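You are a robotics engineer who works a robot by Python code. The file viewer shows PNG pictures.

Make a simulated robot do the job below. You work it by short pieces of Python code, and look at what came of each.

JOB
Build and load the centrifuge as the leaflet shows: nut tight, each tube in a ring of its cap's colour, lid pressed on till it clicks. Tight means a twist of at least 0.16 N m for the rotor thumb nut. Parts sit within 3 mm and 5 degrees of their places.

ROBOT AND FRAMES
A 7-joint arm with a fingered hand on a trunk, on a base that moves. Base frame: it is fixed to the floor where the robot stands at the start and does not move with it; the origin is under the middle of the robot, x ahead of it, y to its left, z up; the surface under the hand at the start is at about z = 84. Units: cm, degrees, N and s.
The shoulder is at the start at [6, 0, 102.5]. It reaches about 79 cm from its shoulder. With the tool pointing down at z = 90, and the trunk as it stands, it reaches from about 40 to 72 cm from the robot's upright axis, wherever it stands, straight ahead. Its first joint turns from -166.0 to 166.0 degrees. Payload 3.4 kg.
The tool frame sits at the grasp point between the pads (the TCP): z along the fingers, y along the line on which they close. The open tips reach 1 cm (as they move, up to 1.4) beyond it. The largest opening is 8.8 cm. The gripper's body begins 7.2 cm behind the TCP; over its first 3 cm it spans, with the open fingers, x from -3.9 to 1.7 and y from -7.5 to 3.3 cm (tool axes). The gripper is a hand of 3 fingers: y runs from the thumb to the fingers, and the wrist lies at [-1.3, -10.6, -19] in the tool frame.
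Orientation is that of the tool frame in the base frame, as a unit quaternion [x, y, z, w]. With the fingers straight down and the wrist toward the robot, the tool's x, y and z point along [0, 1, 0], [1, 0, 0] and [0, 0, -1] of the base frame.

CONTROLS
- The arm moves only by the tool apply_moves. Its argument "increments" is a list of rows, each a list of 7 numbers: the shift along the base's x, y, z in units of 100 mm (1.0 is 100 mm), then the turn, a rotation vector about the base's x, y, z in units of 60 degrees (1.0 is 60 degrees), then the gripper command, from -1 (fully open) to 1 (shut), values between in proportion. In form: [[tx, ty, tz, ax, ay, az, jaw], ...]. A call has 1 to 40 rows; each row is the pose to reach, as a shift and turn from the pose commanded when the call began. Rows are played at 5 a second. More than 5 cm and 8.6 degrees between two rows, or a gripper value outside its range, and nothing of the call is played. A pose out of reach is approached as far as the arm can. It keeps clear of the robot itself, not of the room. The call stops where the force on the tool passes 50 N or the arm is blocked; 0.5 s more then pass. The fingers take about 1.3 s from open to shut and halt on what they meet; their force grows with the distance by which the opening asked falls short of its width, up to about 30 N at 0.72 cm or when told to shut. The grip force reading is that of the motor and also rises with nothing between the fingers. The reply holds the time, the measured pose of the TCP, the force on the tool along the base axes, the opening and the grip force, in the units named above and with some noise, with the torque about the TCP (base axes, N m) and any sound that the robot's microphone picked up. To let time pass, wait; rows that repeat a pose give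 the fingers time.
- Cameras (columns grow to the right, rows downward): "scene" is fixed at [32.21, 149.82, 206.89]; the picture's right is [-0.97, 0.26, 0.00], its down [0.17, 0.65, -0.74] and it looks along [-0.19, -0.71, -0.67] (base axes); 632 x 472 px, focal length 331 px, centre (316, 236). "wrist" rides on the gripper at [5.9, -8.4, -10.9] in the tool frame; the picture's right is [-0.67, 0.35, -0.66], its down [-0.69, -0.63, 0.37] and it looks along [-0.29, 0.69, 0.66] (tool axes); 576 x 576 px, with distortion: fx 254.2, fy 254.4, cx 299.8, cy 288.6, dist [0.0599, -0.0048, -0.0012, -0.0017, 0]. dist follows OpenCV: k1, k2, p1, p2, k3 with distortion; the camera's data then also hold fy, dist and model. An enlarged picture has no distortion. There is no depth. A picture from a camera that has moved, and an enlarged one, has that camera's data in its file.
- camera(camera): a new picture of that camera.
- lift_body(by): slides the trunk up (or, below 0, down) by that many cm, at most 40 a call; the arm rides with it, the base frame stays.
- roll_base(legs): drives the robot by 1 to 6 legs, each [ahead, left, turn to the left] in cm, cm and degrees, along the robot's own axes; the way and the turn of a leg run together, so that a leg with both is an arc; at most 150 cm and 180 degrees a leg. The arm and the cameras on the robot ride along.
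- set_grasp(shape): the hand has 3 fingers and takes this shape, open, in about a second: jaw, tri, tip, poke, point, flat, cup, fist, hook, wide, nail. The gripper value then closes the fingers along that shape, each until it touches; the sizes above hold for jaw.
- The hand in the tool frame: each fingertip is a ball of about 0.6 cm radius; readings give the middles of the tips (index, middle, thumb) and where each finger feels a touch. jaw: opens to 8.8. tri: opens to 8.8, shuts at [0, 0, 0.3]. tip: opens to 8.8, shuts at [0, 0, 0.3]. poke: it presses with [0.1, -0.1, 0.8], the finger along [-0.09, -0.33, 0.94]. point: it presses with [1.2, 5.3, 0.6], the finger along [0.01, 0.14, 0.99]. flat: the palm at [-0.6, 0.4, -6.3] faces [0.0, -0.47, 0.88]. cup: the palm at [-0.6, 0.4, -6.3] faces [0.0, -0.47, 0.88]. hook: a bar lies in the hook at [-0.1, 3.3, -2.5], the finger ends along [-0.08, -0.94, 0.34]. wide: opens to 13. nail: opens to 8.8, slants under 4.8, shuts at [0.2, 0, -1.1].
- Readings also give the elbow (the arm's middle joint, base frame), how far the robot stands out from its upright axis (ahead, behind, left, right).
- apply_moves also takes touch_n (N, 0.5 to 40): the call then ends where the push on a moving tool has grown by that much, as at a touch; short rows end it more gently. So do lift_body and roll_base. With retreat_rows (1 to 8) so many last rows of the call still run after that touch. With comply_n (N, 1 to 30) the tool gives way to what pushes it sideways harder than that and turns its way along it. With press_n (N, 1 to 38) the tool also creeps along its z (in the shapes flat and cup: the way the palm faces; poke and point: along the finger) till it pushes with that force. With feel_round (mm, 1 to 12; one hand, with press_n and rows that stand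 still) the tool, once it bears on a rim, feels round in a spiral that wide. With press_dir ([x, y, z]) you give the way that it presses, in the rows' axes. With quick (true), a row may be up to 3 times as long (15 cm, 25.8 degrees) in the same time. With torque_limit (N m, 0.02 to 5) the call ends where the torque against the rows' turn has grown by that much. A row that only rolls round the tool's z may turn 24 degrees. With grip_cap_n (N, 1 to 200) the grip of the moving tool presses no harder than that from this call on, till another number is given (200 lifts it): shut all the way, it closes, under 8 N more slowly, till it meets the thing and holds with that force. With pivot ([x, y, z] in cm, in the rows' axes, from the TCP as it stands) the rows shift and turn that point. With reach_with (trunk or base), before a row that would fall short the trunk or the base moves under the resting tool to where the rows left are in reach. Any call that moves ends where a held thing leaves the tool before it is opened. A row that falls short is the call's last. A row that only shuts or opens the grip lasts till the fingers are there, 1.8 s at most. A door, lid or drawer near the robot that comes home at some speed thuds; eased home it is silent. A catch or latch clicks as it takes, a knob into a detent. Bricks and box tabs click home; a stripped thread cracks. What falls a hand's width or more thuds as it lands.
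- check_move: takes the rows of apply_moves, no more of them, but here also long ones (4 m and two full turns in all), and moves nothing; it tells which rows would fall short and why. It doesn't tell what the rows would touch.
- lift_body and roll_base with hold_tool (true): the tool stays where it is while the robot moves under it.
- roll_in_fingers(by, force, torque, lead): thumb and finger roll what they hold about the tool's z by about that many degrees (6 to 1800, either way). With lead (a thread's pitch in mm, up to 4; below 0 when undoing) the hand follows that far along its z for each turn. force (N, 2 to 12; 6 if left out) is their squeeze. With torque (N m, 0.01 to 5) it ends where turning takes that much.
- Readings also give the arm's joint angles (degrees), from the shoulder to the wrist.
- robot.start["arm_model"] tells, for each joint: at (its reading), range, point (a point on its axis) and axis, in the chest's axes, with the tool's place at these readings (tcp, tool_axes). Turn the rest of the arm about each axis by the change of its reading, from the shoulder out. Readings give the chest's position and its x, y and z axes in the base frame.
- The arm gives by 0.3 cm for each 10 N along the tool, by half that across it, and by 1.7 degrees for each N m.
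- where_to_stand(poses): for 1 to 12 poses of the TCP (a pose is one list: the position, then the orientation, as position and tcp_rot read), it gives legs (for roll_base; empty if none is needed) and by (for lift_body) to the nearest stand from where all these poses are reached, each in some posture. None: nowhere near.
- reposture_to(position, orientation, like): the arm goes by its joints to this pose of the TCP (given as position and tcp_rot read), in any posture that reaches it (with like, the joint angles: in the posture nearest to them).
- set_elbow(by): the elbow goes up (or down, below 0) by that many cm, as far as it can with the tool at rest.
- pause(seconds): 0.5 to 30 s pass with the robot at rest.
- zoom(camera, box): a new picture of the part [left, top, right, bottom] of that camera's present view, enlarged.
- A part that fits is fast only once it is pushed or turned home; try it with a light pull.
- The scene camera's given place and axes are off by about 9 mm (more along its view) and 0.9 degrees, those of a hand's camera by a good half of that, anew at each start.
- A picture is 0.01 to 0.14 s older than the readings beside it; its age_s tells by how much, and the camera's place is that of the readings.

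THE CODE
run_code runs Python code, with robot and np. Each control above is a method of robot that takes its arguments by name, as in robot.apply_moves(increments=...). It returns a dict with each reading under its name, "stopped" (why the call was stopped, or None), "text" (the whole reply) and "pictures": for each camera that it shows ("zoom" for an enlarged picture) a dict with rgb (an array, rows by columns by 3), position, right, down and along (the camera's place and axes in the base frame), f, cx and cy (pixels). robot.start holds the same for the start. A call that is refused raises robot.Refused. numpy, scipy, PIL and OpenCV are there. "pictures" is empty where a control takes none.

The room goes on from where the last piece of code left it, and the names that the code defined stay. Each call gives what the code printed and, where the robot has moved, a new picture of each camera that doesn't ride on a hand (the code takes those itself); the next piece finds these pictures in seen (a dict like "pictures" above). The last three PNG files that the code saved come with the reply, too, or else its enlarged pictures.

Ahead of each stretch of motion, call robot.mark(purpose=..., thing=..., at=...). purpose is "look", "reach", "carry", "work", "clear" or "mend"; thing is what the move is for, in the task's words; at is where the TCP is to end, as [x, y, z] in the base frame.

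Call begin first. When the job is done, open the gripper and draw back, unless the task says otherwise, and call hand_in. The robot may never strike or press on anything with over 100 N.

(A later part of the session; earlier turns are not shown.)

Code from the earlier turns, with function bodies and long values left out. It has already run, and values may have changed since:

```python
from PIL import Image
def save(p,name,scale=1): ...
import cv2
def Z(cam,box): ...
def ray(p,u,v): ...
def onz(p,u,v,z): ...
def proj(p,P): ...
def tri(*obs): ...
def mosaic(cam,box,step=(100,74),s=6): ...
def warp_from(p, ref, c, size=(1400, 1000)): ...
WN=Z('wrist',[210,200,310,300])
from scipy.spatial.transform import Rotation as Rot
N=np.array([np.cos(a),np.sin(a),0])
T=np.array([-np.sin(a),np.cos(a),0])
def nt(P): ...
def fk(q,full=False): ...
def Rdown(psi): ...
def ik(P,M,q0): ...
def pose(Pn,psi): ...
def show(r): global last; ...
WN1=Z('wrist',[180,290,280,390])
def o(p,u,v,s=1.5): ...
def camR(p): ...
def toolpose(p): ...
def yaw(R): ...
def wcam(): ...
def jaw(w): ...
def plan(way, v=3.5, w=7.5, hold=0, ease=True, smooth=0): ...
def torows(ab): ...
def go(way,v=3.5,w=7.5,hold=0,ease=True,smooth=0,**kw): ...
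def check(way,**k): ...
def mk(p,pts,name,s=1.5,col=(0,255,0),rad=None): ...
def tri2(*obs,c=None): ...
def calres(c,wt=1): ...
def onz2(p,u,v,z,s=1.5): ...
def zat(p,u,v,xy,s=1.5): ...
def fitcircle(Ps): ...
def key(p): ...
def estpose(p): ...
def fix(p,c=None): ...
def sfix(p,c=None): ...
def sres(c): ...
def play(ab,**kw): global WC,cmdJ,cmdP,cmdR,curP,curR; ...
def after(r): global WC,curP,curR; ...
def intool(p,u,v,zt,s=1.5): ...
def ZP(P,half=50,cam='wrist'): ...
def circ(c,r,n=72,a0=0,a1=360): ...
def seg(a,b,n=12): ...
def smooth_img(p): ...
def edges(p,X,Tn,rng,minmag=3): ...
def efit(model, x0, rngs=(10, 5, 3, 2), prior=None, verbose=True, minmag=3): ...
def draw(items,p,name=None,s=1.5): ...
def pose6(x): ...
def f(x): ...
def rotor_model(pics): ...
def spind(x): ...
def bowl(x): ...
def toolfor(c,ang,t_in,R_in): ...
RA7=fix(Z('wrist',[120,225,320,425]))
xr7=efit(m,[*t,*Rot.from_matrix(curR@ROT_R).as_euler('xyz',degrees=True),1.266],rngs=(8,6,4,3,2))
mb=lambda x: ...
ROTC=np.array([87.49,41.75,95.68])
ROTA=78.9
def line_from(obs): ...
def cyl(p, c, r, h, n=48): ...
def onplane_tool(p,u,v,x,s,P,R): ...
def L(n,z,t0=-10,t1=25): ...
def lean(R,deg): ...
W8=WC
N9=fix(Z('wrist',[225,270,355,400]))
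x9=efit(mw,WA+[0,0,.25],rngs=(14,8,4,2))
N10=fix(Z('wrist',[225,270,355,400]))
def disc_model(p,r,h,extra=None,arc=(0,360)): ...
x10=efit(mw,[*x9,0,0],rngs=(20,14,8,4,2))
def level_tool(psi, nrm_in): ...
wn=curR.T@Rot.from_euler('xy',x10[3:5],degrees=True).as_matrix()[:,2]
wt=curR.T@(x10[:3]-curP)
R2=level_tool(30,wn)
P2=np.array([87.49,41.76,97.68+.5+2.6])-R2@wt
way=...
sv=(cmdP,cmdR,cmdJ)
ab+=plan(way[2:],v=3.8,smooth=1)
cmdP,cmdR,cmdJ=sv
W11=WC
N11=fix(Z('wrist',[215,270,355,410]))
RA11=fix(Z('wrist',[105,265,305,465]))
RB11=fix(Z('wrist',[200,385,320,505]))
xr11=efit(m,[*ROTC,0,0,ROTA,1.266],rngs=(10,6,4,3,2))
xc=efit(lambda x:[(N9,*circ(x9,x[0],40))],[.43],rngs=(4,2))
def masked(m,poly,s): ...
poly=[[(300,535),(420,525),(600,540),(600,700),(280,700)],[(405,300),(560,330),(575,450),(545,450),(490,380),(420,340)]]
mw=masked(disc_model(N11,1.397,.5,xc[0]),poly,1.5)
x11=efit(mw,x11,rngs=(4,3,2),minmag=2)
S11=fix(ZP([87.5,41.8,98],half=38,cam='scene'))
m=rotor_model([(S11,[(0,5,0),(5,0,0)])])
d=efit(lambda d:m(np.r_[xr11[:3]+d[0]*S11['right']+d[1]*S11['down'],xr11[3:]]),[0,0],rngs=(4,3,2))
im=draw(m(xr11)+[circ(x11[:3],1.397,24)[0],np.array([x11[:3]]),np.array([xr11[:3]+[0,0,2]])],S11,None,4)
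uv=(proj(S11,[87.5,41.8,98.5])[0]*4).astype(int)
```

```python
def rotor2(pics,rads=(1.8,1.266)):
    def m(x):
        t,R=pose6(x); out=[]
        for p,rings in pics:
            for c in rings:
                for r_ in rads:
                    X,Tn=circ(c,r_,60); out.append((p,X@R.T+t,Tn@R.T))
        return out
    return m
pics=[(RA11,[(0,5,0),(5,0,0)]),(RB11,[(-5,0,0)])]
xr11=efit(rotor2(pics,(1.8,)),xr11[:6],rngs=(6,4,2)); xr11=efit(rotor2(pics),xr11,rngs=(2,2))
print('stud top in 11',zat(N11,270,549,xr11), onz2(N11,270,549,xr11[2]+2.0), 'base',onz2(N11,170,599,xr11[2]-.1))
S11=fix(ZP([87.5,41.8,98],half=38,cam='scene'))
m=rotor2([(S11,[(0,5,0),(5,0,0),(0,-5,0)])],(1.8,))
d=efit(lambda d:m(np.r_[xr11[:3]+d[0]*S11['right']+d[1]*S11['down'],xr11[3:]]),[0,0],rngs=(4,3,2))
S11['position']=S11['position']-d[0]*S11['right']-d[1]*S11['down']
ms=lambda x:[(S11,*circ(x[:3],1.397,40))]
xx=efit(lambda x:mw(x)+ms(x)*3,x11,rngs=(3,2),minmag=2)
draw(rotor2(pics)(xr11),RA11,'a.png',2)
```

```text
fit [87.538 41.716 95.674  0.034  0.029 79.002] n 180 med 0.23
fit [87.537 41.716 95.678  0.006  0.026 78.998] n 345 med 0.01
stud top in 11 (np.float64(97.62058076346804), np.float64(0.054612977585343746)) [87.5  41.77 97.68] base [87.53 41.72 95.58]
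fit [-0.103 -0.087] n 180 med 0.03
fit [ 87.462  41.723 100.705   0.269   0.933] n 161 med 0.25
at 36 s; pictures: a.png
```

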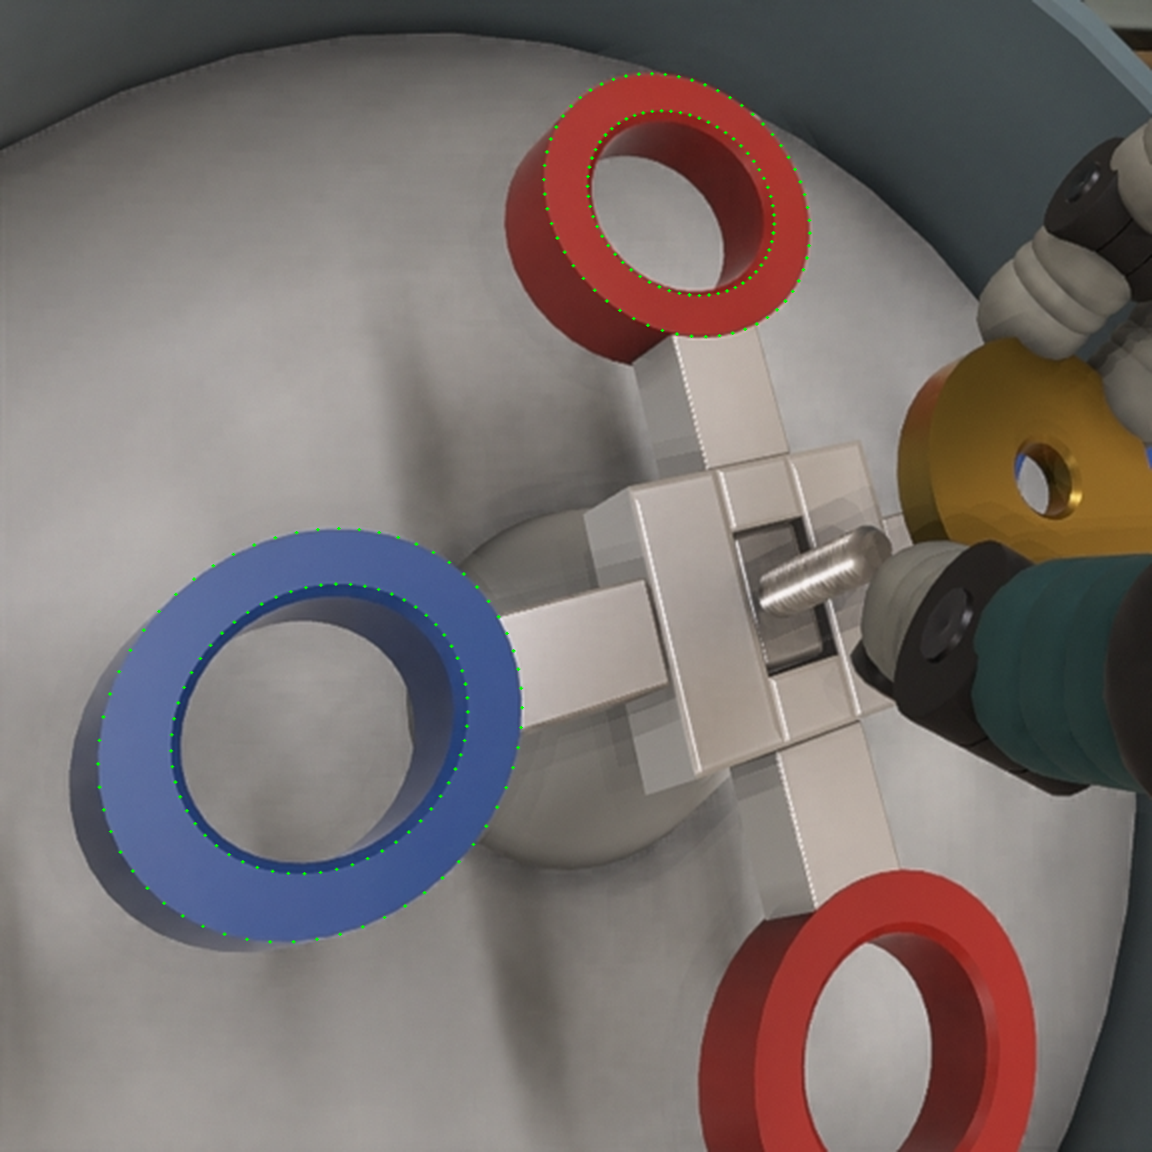

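```python
Pd=cmdP+np.array([0.06,0.02,0]); z0=curP[2]
r=go([(Pd-[0,0,1.5],None,None),(Pd-[0,0,4.55],None,None)],v=0.3,ease=False,touch_n=2.5)
print('went down',z0-curP[2])
N12=fix(Z('wrist',[215,270,355,410])); mw=masked(disc_model(N12,1.397,.5,xc[0]),poly,1.5)
x12=efit(mw,[*(curP+curR@np.array([-.25,-.2,0])),0,0],rngs=(10,6,4,2),minmag=2); print('in tool',curR.T@(x12[:3]-curP)); draw(mw(x12),N12,'a.png')
S12=ZP([87.5,41.8,97],half=38,cam='scene'); save(S12,'b.png',2)
```

```text
{'stopped': "stopped in row 16: the force on the tool changed by as much as was asked; the commanded pose now lies on the row's line, as far along as the tool got", 'time_s': 39.4, 'position': [87.47, 42.13, 96.74], 'tcp_rot': [0.499, 0.866, 0.031, -0.004], 'ft_force': [0.4, -0.1, 0.7], 'torque': [0.0, 0.0, -0.04], 'grip_width': 1.92, 'gripper_force': 8.5, 'fingertips': [[0.51, 1.39, 0.34], [-0.99, 1.46, 0.43], [0.03, -1.9, 0.3]], 'joint angles': [-21.6, 30.6, 14.0, 81.7, 3.6, 29.2, -12.8]}
{'touch': [[0.35, 1.03, 0.28], [-0.83, 1.11, 0.29], [-0.11, -1.5, 0.29]], "joints allow a turn about the tool's z of": [90.0, -60.0], 'stopped in row 16': "the force on the tool changed by as much as was asked; the commanded pose now lies on the row's line, as far along as the tool got"}
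est [87.54 42.11 96.69] yaw 30.03 tilt [1.52 3.38] | cmd [87.56 42.06 96.22] 29.94
went down 4.026094862168833
fit [87.501 41.759 96.683  1.591  1.048] n 58 med 0.16
in tool [-0.28 -0.21 -0.01]
at 39 s; pictures: scene, a.png, b.png
```

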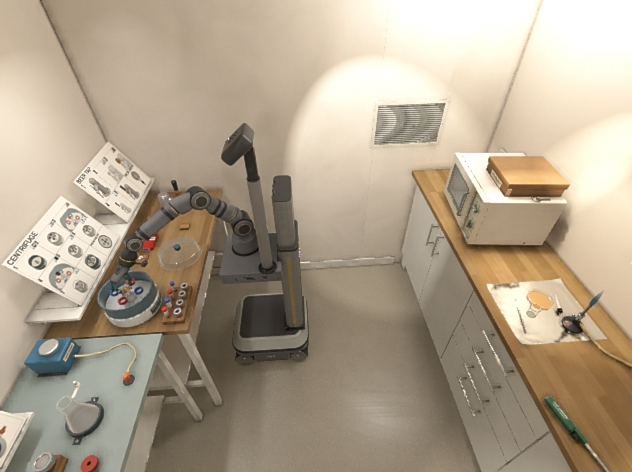

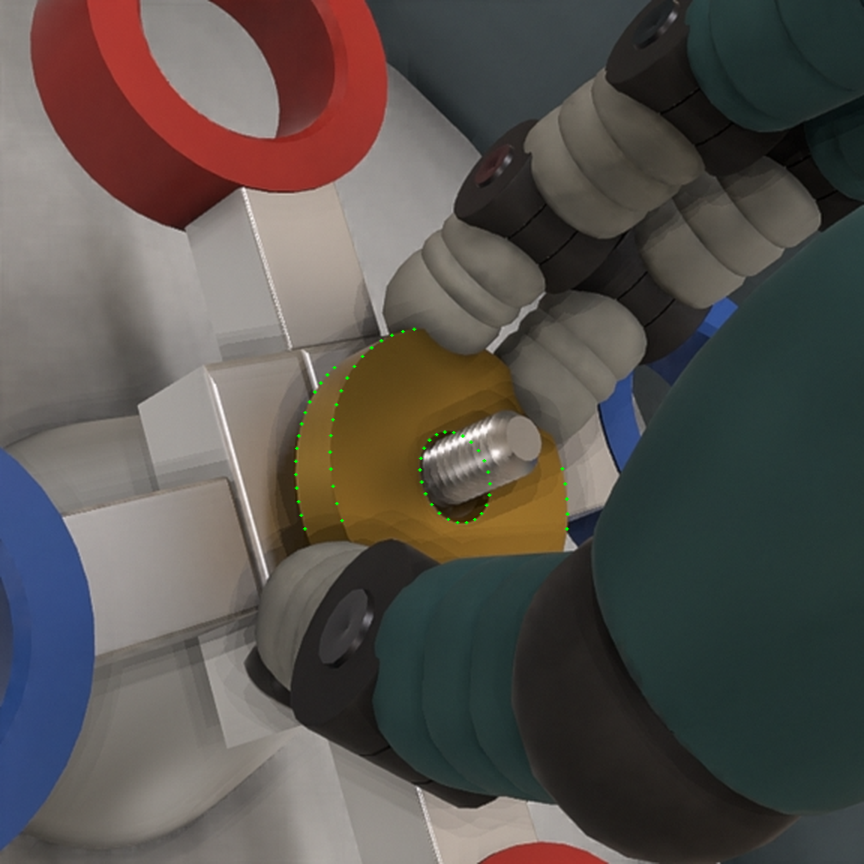

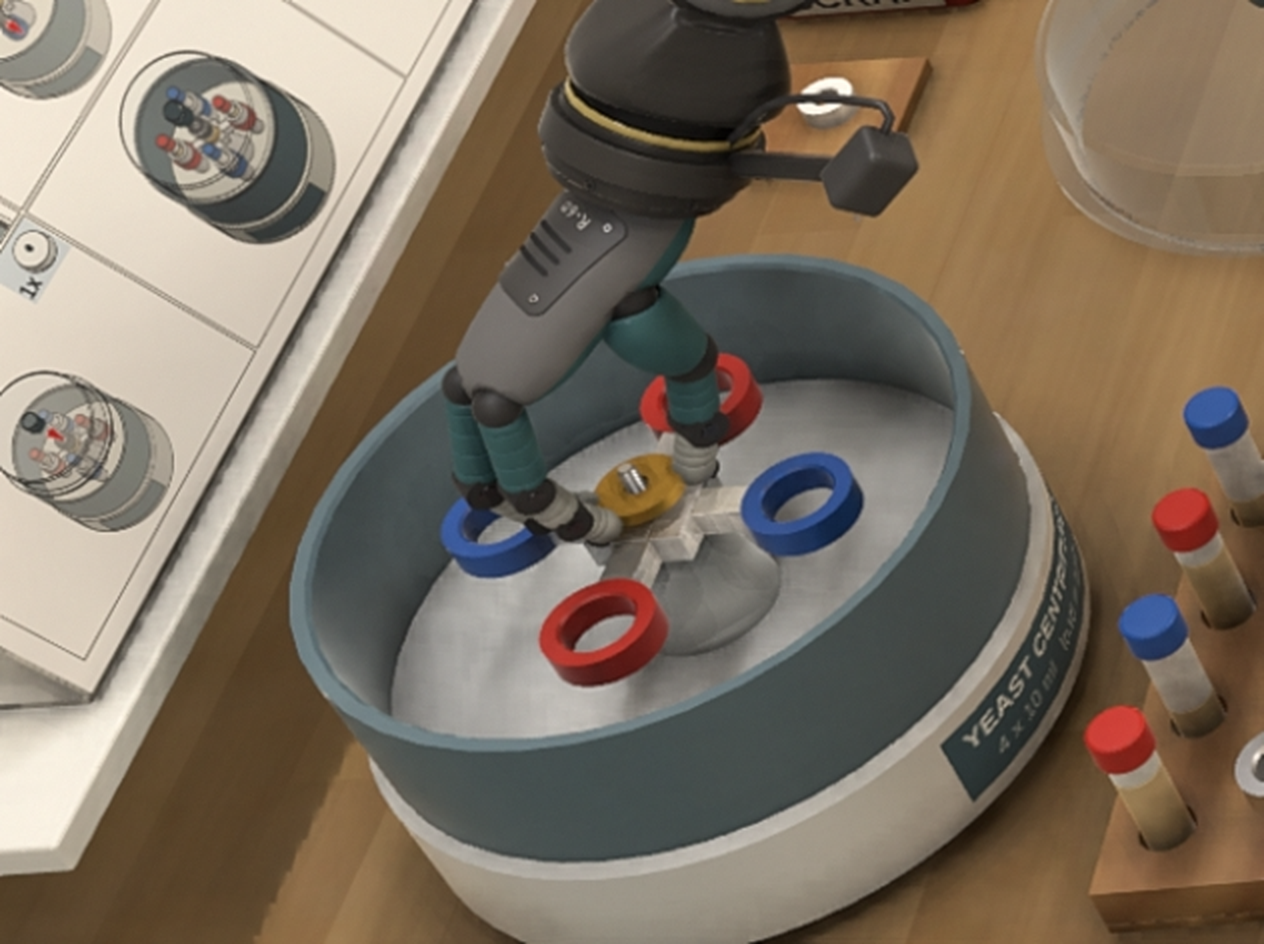

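```python
robot.mark(purpose='clear',thing='brass washer',at=[float(x) for x in cmdP+[0,0,4]])
r=play([(cmdP+[0,0,.08],cmdR,jaw(3.0)),(cmdP+[0,0,.1],cmdR,jaw(4.0)),(cmdP+[0,0,.15],cmdR,jaw(4.2))]+[(cmdP+[0,0,z],cmdR,jaw(4.2)) for z in (.6,1.8,3.2,4.2)])
N13=fix(ZP([87.5,41.75,96.2],half=55)); mw=disc_model(N13,1.397,.5)
x13=efit(mw,[87.52,41.74,96.18,0,0],rngs=(10,6,4,2),minmag=2); draw(mw(x13),N13,'a.png')
robot.mark(purpose='reach',thing='rotor thumb nut',at=[86.45,-16.56,86.9])
r=robot.set_grasp(shape='tip'); cmdJ=-1; after(r); save(WC,'w.png',1.5)
S13=ZP(curP+[0,0,2],half=38,cam='scene'); save(S13,'b.png',2)
```

```text
{'stopped': None, 'time_s': 42.7, 'position': [87.53, 42.04, 100.87], 'tcp_rot': [0.5, 0.866, 0.033, -0.004], 'ft_force': [0.4, -0.4, -0.4], 'torque': [0.0, 0.02, 0.03], 'grip_width': 4.03, 'gripper_force': 0.1, 'fingertips': [[0.57, 2.63, 0.42], [-0.88, 2.73, 0.42], [-0.02, -2.71, 0.3]], 'joint angles': [-21.9, 28.3, 13.8, 77.2, 3.3, 35.8, -11.6]}
{"joints allow a turn about the tool's z of": [80.0, -60.0]}
est [ 87.5   42.09 100.92] yaw 29.96 tilt [1.59 3.47] | cmd [ 87.54  42.11 100.89] 29.94
fit [87.5   41.785 96.18  -0.073 -0.099] n 84 med 0.04
{'stopped': None, 'time_s': 43.6, 'position': [87.53, 42.03, 100.87], 'tcp_rot': [0.5, 0.866, 0.033, -0.004], 'ft_force': [-0.3, -0.7, 0.5], 'torque': [0.01, 0.0, -0.02], 'grip_width': 8.13, 'gripper_force': 0.0, 'fingertips': [[0.03, 4.94, 0.22], [-0.86, -0.36, -3.47], [-0.05, -4.88, 0.11]], 'joint angles': [-21.9, 28.4, 13.8, 77.2, 3.3, 35.9, -11.6]}
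est [ 87.49  42.09 100.89] yaw 29.96 tilt [1.54 3.46] | cmd [ 87.54  42.11 100.89] 29.94
at 45 s; pictures: scene, a.png, w.png, b.png
```

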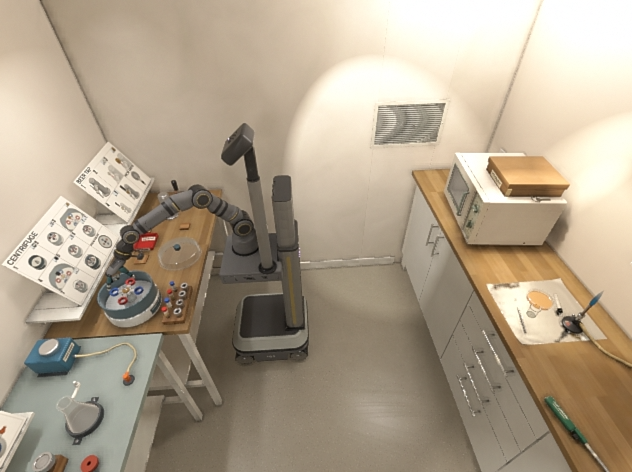

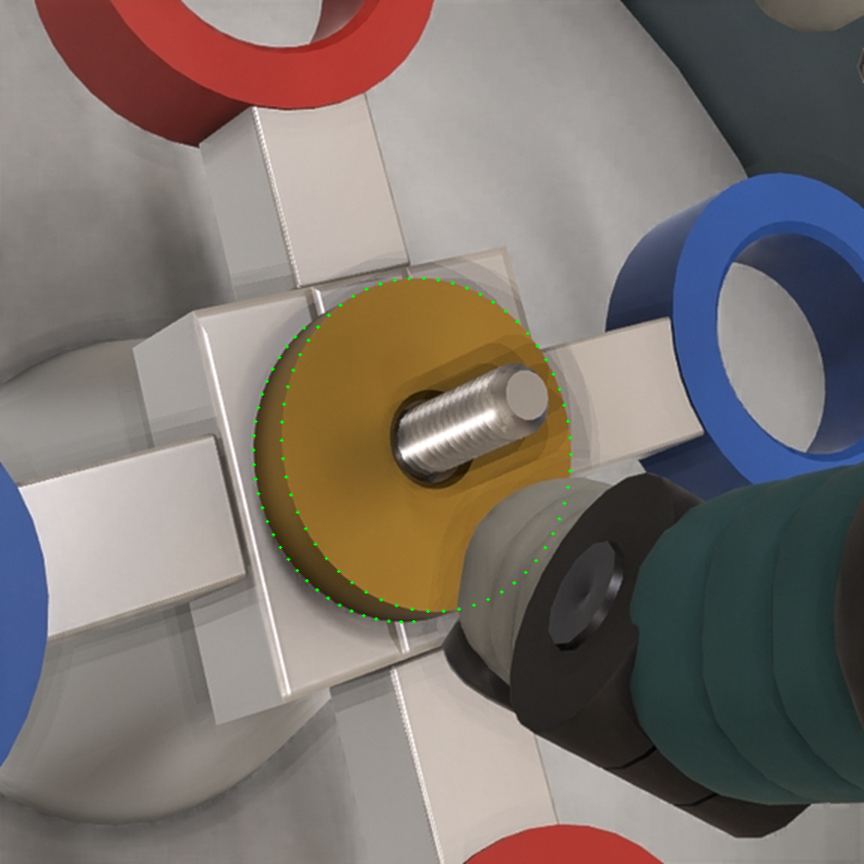

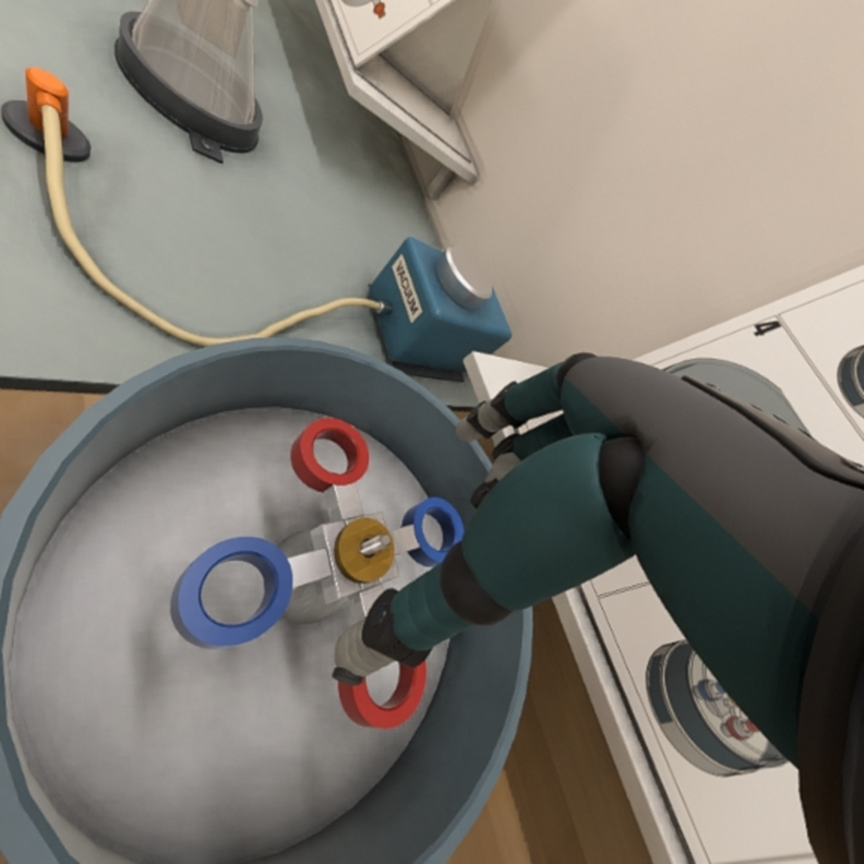

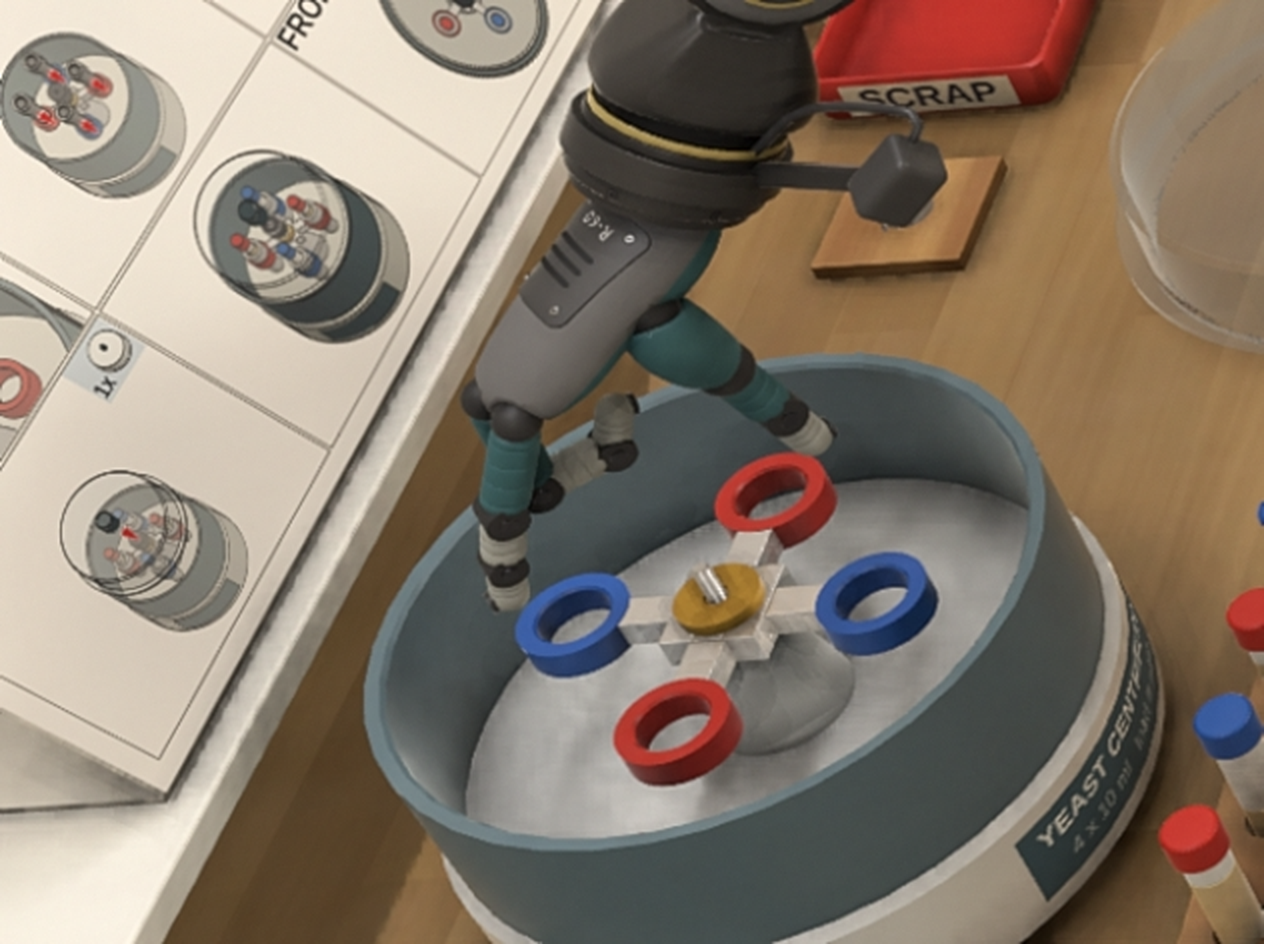

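```python
NU=np.array([86.46,-16.55,87.32-.8])
RN=lean(Rdown(-12-60),2.5); PN=NU-RN@np.array([0,0,0.25])
PNa=PN-4.2*N+[0,0,5.0]
robot.mark(purpose='reach',thing='rotor thumb nut',at=[float(x) for x in PN])
way=[(cmdP+[-2,-8,1],None,jaw(7)),(PNa+[1,11,7],lean(Rdown(-52),2),jaw(4.8)),(PNa,RN,jaw(4.7))]
check(way+[(PN,None,None)],smooth=1)
r=go(way,smooth=1,v=3.8)
W14=WC; save(W14,'w.png',1.5)
N14=fix(ZP(NU,half=55)); mw=lambda x:cyl(N14,np.array(x[:3]),1.448,1.584)
x14=efit(mw,NU+[0,0,.8],rngs=(14,8,4,2)); draw(mw(x14),N14,'a.png')
S14=ZP(curP+[0,0,3],half=40,cam='scene'); save(S14,'b.png',2)
```

```text
every row is in reach
fingertips at the last pose, as now bent (base frame): [[88.0, -21.2, 86.7], [85.4, -16.5, 90.7], [84.9, -11.8, 86.6]]
{'stopped': None, 'time_s': 50.6, 'position': [82.16, -15.58, 91.73], 'tcp_rot': [0.987, 0.157, 0.02, 0.008], 'ft_force': [-0.6, 0.1, 0.6], 'torque': [0.01, 0.0, 0.03], 'grip_width': 4.88, 'gripper_force': 0.1, 'fingertips': [[0.09, 2.92, 0.37], [-0.67, -0.3, -3.81], [0.05, -3.12, 0.18]], 'joint angles': [2.3, 41.6, -24.6, 75.8, -13.2, 35.6, 52.5]}
{"joints allow a turn about the tool's z of": [50.0, -100.0]}
est [ 82.25 -15.58  91.76] yaw -71.98 tilt [ 2.42 -0.52] | cmd [ 82.34 -15.67  91.77] -72.02
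fit [ 86.354 -16.443  87.267] n 60 med 0.19
at 51 s; pictures: scene, w.png, a.png, b.png
```

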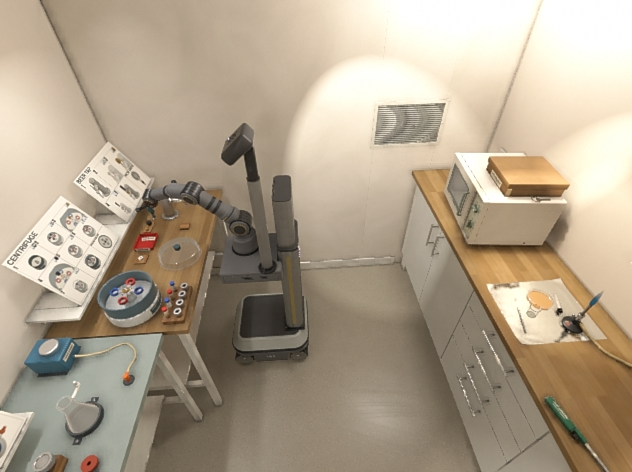

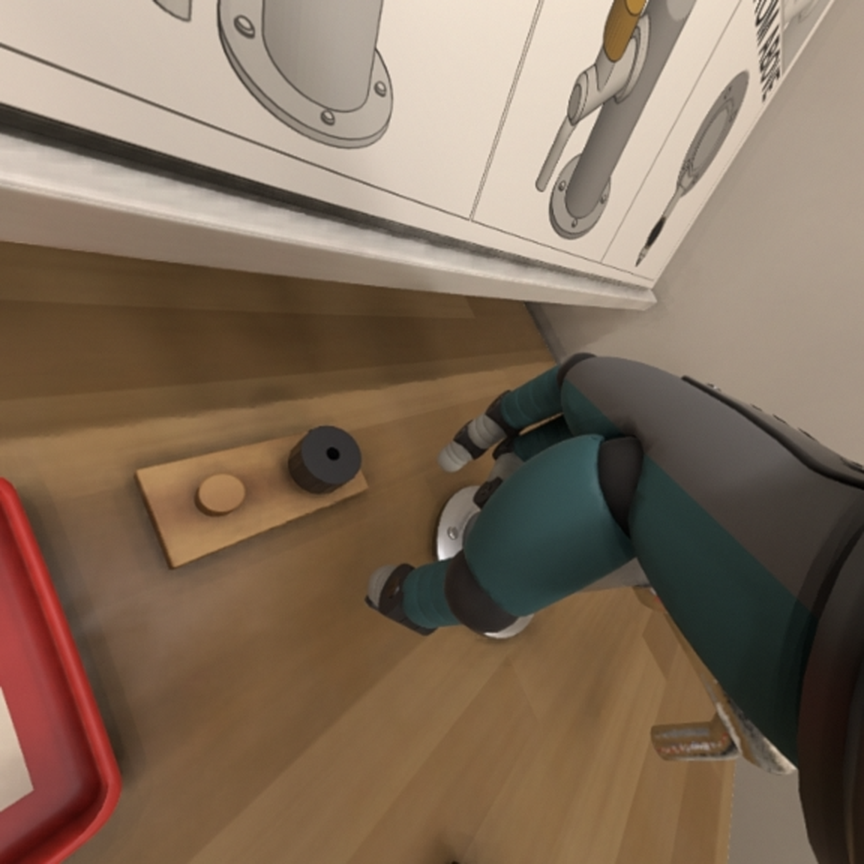

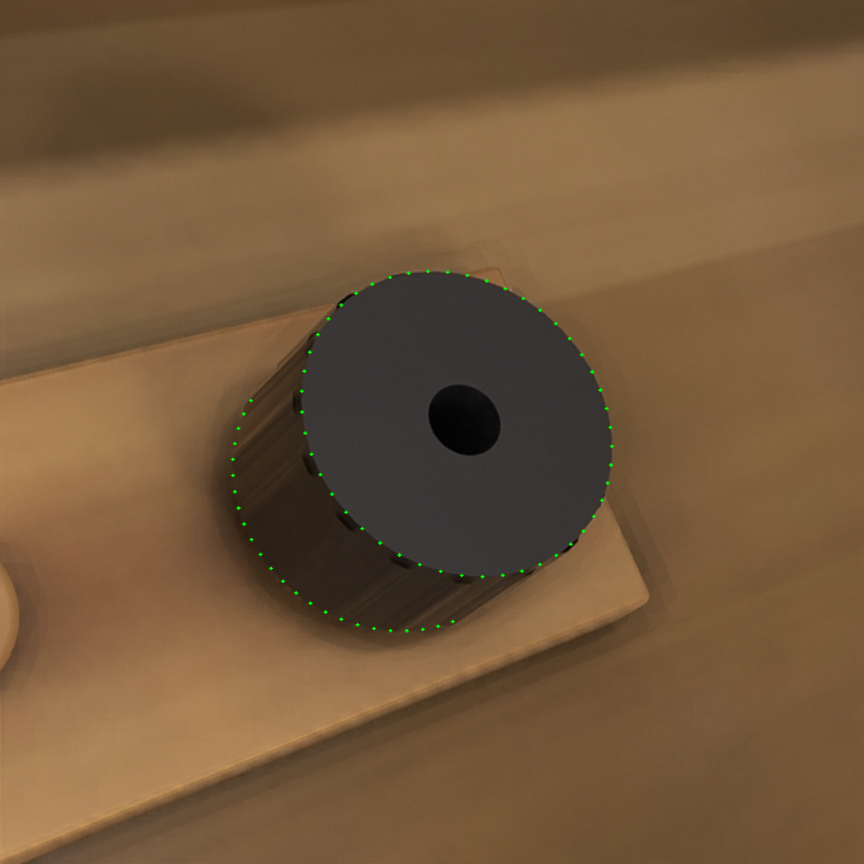

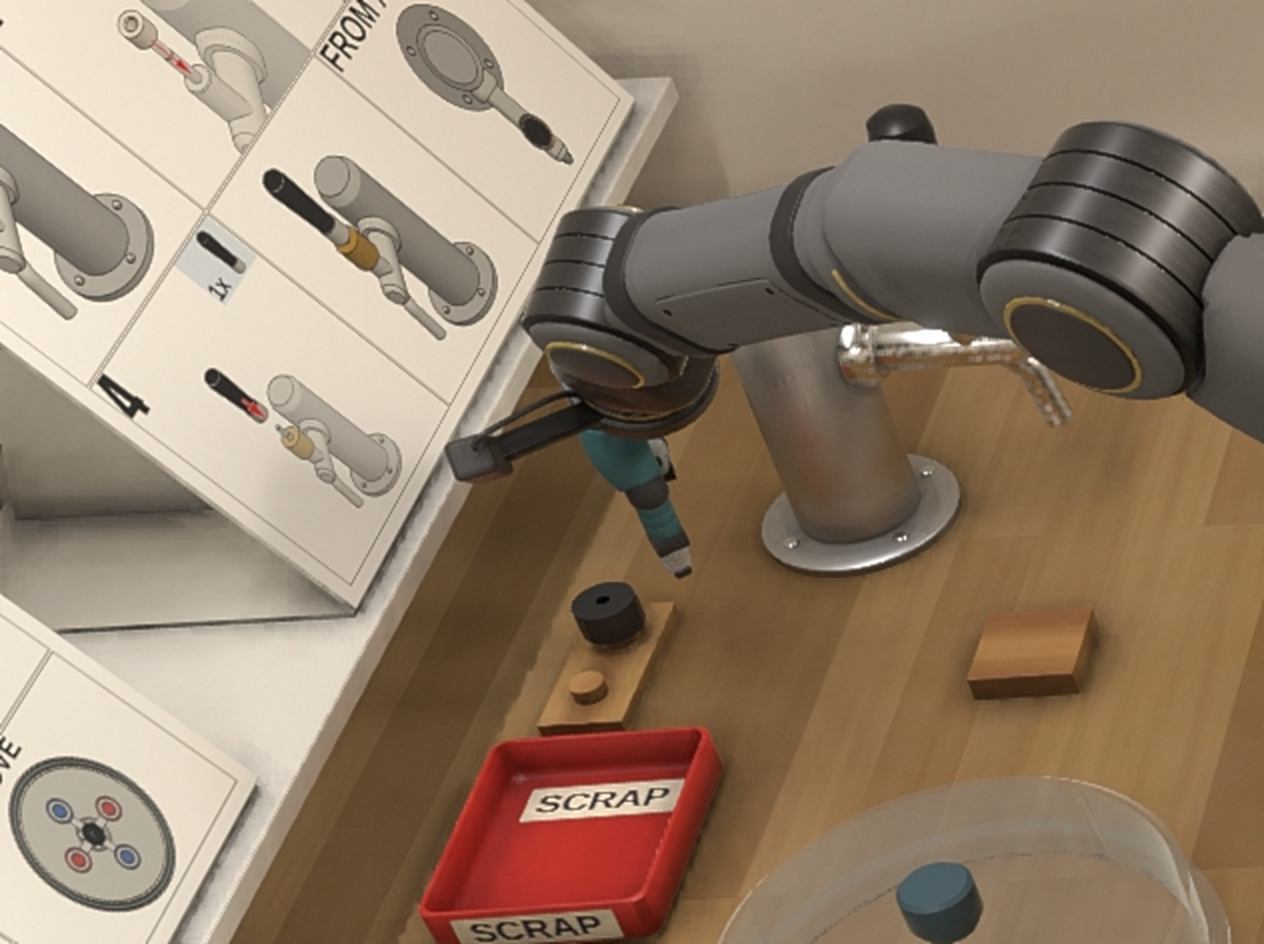

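```python
print('shelf bottom',line_from([(WN,(543,0),(864,455),1.5),(WN1,(525,0),(864,311),1.5),(W14,(0,240),(560,303),1.5),(W8,(0,97),(480,380),1.5)]))
cmdP=curP.copy()
PN=x14-[0,0,.8]-RN@np.array([0.05,-0.05,0.27])
r=go([(PN-1.6*N+[0,0,.8],None,None),(PN-.5*N+[0,0,.1],None,None),(PN,None,None)],v=.5,ease=False,smooth=1,touch_n=3)
N15=fix(Z('wrist',[225,270,355,400])); mw=lambda x:cyl(N15,np.array(x[:3]),1.448,1.584)+[(N15,*circ(x[:3],.335,24))]
x15=efit(mw,x14,rngs=(14,8,4,2),minmag=2); draw(mw(x15),N15,'a.png'); print('in tool',curR.T@(x15-[0,0,.8]-curP))
save(WC,'w.png',1.5)
```

```text
shelf bottom [array([91.76,  0.  , 94.24]), array([91.57,  6.  , 94.4 ]), array([91.13, 20.  , 94.77])]
{'stopped': None, 'time_s': 54.0, 'position': [86.49, -16.6, 86.8], 'tcp_rot': [0.987, 0.156, 0.021, 0.007], 'ft_force': [0.2, 0.8, -0.6], 'torque': [-0.01, 0.01, 0.03], 'grip_width': 4.88, 'gripper_force': 0.1, 'fingertips': [[0.09, 2.92, 0.37], [-0.67, -0.3, -3.81], [0.05, -3.12, 0.18]], 'joint angles': [4.9, 55.9, -22.7, 60.4, -11.1, 37.4, 54.4]}
{"joints allow a turn about the tool's z of": [30.0, -90.0]}
est [ 86.5  -16.58  86.81] yaw -71.99 tilt [ 2.44 -0.47] | cmd [ 86.31 -16.5   86.74] -72.02
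fit [ 86.512 -16.5    87.295] n 94 med 0.23
in tool [ 0.03 -0.08  0.31]
at 54 s; pictures: scene, a.png, w.png
```

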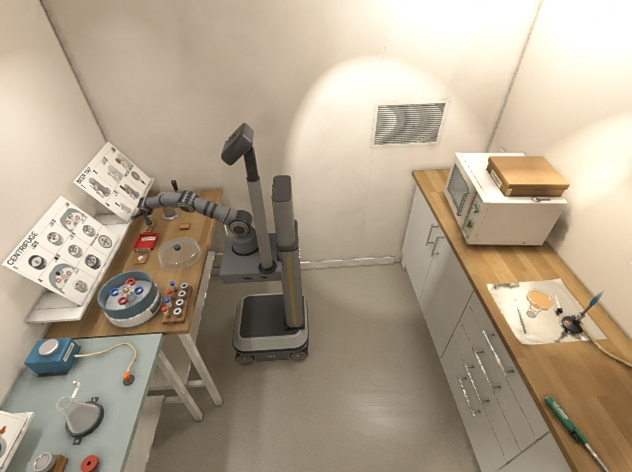

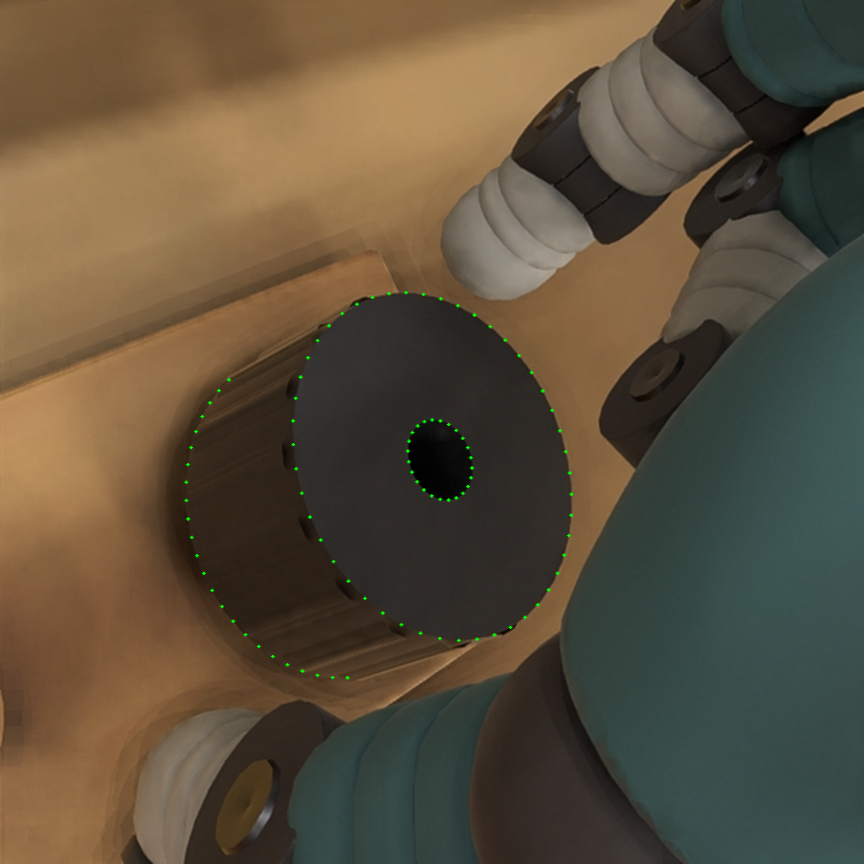

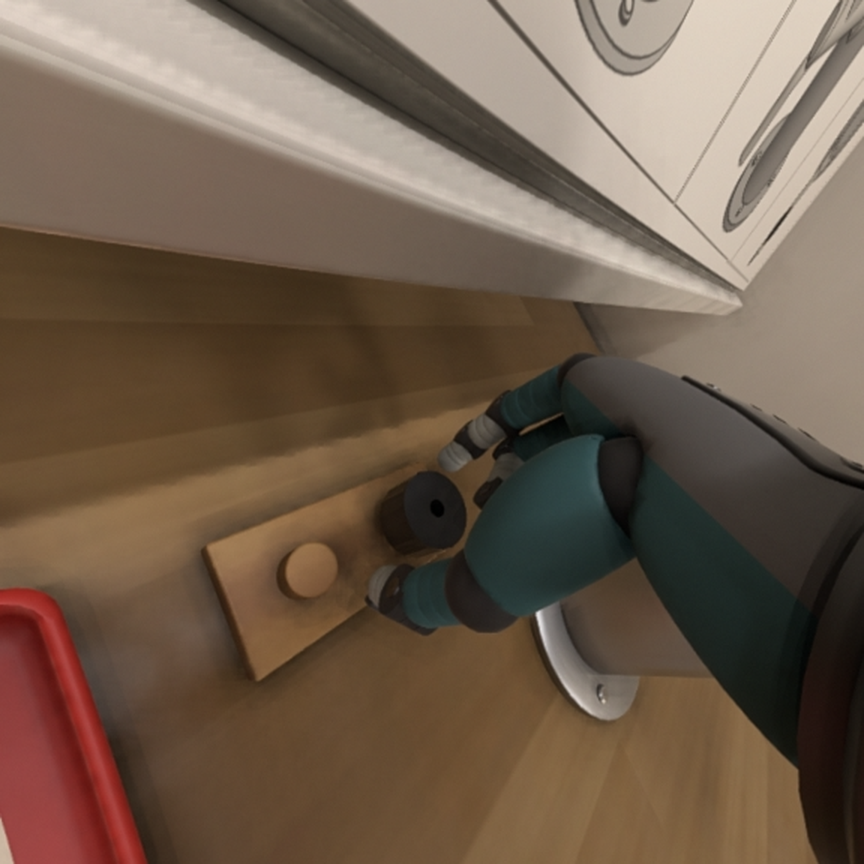

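```python
r=go([(None,None,1.0)],hold=2,grip_cap_n=10)
N16=fix(Z('wrist',[225,270,355,400]))
poly=[[(200,575),(330,570),(600,590),(600,760),(150,760)]]
mw=masked(disc_model(N16,1.448,1.584,.335),poly,1.5)
x16=efit(mw,[*x15,0,0],rngs=(14,8,4,2),minmag=2); draw(mw(x16),N16,'a.png'); print('in tool',curR.T@(x16[:3]-curP))
```

```text
{'stopped': None, 'time_s': 56.0, 'position': [86.52, -16.6, 86.79], 'tcp_rot': [0.987, 0.157, 0.021, 0.008], 'ft_force': [0.1, 0.2, -0.4], 'torque': [0.0, -0.02, -0.02], 'grip_width': 2.36, 'gripper_force': 9.7, 'fingertips': [[0.01, 1.84, 0.3], [-0.8, -0.28, -4.43], [-0.01, -1.77, 0.29]], 'joint angles': [4.9, 55.9, -22.8, 60.4, -11.1, 37.4, 54.5]}
{'mean force': [0.13, -0.23, 0.0], 'touch': [[0.04, 1.54, 0.31], None, [0.11, -1.45, 0.34]], "joints allow a turn about the tool's z of": [30.0, -90.0]}
est [ 86.51 -16.59  86.8 ] yaw -71.98 tilt [ 2.47 -0.53] | cmd [ 86.31 -16.5   86.74] -72.02
fit [ 86.572 -16.343  87.618   1.93   -1.399] n 72 med 0.39
in tool [ 0.17 -0.2  -0.81]
at 56 s; pictures: scene, a.png
```

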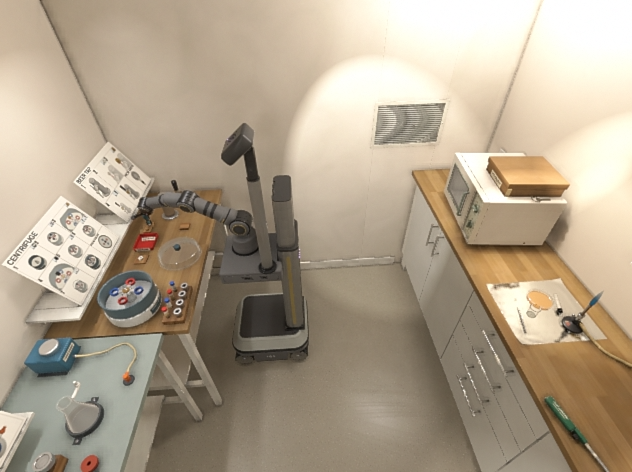

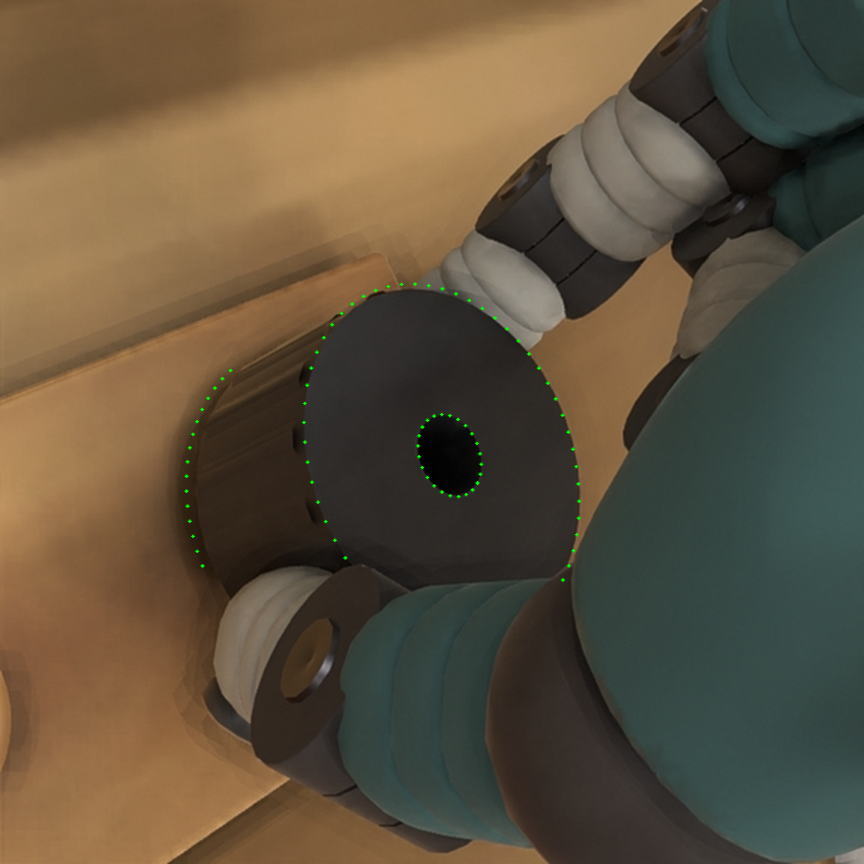

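```python
nn=curR.T@np.array([0,0,1.]); ntl=np.array([0.0,0.0,-0.5]); print(nn)
R3=level_tool(34,(nn*.6+np.array([0,0,-.4]))/np.linalg.norm(nn*.6+np.array([0,0,-.4]))); P3=np.array([87.51,41.76,97.65+1.6+2.0])-R3@ntl
robot.mark(purpose='carry',thing='rotor thumb nut',at=[float(x) for x in P3-[0,0,2.3]])
cmdP=np.array([86.48,-16.56,86.79])
way=[(cmdP-.1*N+[0,0,.4],None,None),(cmdP-1.6*N+[0,0,1.4],None,None),(cmdP-4.2*N+[0,0,5.2],None,None),(cmdP-4.8*N+10*T+[0,0,13],lean(Rdown(-52),2),None),(P3+[-1.5,-9,1.8],level_tool(18,nn),None),(P3,R3,None)]
ab=[(way[0][0],cmdR,cmdJ)]
sv=(cmdP,cmdR,cmdJ); cmdP,cmdR,cmdJ=ab[-1]; ab+=plan(way[1:3],v=1.4,ease=False); cmdP,cmdR,cmdJ=ab[-1]; ab+=plan(way[3:],v=3.8,smooth=1); cmdP,cmdR,cmdJ=sv
r=play(ab)
W17=WC; save(W17,'w.png',1.5)
N17=fix(Z('wrist',[225,270,355,400]))
mw=masked(disc_model(N17,1.448,1.584,.335),poly,1.5)
x17=efit(mw,[*(curP+curR@ntl),0,0],rngs=(10,6,4,2),minmag=2); draw(mw(x17),N17,'a.png'); print('in tool',curR.T@(x17[:3]-curP))
def rotor_now(x0=None,rings=((0,5,0),(5,0,0),(-5,0,0))):
    x0=np.array([87.52,41.74,95.68,0,0,79.0]) if x0 is None else x0
    t,R=pose6(x0); pics=[(fix(ZP(t+R@np.array(c),half=62)),[c]) for c in rings]
    x=efit(rotor2(pics,(1.8,)),x0,rngs=(14,8,4,2),verbose=False); x=efit(rotor2(pics),x,rngs=(2,2)); return x,pics
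xr17,pics=rotor_now()
def scene_al(xr,P,half=38,rings=((0,5,0),(5,0,0),(0,-5,0))):
    S=fix(ZP(P,half=half,cam='scene')); m=rotor2([(S,rings)],(1.8,))
    d=efit(lambda d:m(np.r_[xr[:3]+d[0]*S['right']+d[1]*S['down'],xr[3:]]),[-.1,-.1],rngs=(4,3,2))
    S['position']=S['position']-d[0]*S['right']-d[1]*S['down']; return S
S17=scene_al(xr17,[87.5,41.8,98.5])
def crop(items,S,P,name,s=4,w=400,h=300):
    im=draw(items,S,None,s); uv=(proj(S,P)[0]*s).astype(int); Image.fromarray(im[max(0,uv[1]-h):uv[1]+h,max(0,uv[0]-w):uv[0]+w]).save(name)
crop(disc_model(S17,1.448,1.584)(x17)+[np.array([x17[:3],xr17[:3]+[0,0,1.97]])],S17,[87.5,41.8,99],'b.png')
```

```text
[ 0.04  0.02 -1.  ]
{'stopped': None, 'time_s': 62.1, 'position': [87.49, 41.67, 100.75], 'tcp_rot': [0.472, 0.882, 0.012, -0.009], 'ft_force': [0.2, 1.1, -0.2], 'torque': [-0.01, -0.03, 0.03], 'grip_width': 2.36, 'gripper_force': 9.9, 'fingertips': [[0.01, 1.84, 0.3], [-0.69, -0.23, -4.9], [0.01, -1.76, 0.26]], 'joint angles': [-18.9, 30.6, 17.7, 73.6, 1.8, 40.5, -15.0]}
{'touch': [[0.02, 1.49, 0.25], None, [-0.01, -1.39, 0.19]], "joints allow a turn about the tool's z of": [90.0, -50.0]}
est [ 87.46  41.68 100.77] yaw 33.70 tilt [-0.26  1.7 ] | cmd [ 87.51  41.77 100.75] 33.99
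fit [ 87.527  41.678 101.288  -1.263   1.276] n 82 med 0.08
in tool [-0.03  0.06 -0.51]
fit [87.505 41.746 95.641 -0.084  0.023 79.176] n 341 med 0.21
fit [-0.144 -0.123] n 180 med 0.22
at 62 s; pictures: scene, w.png, a.png, b.png
```

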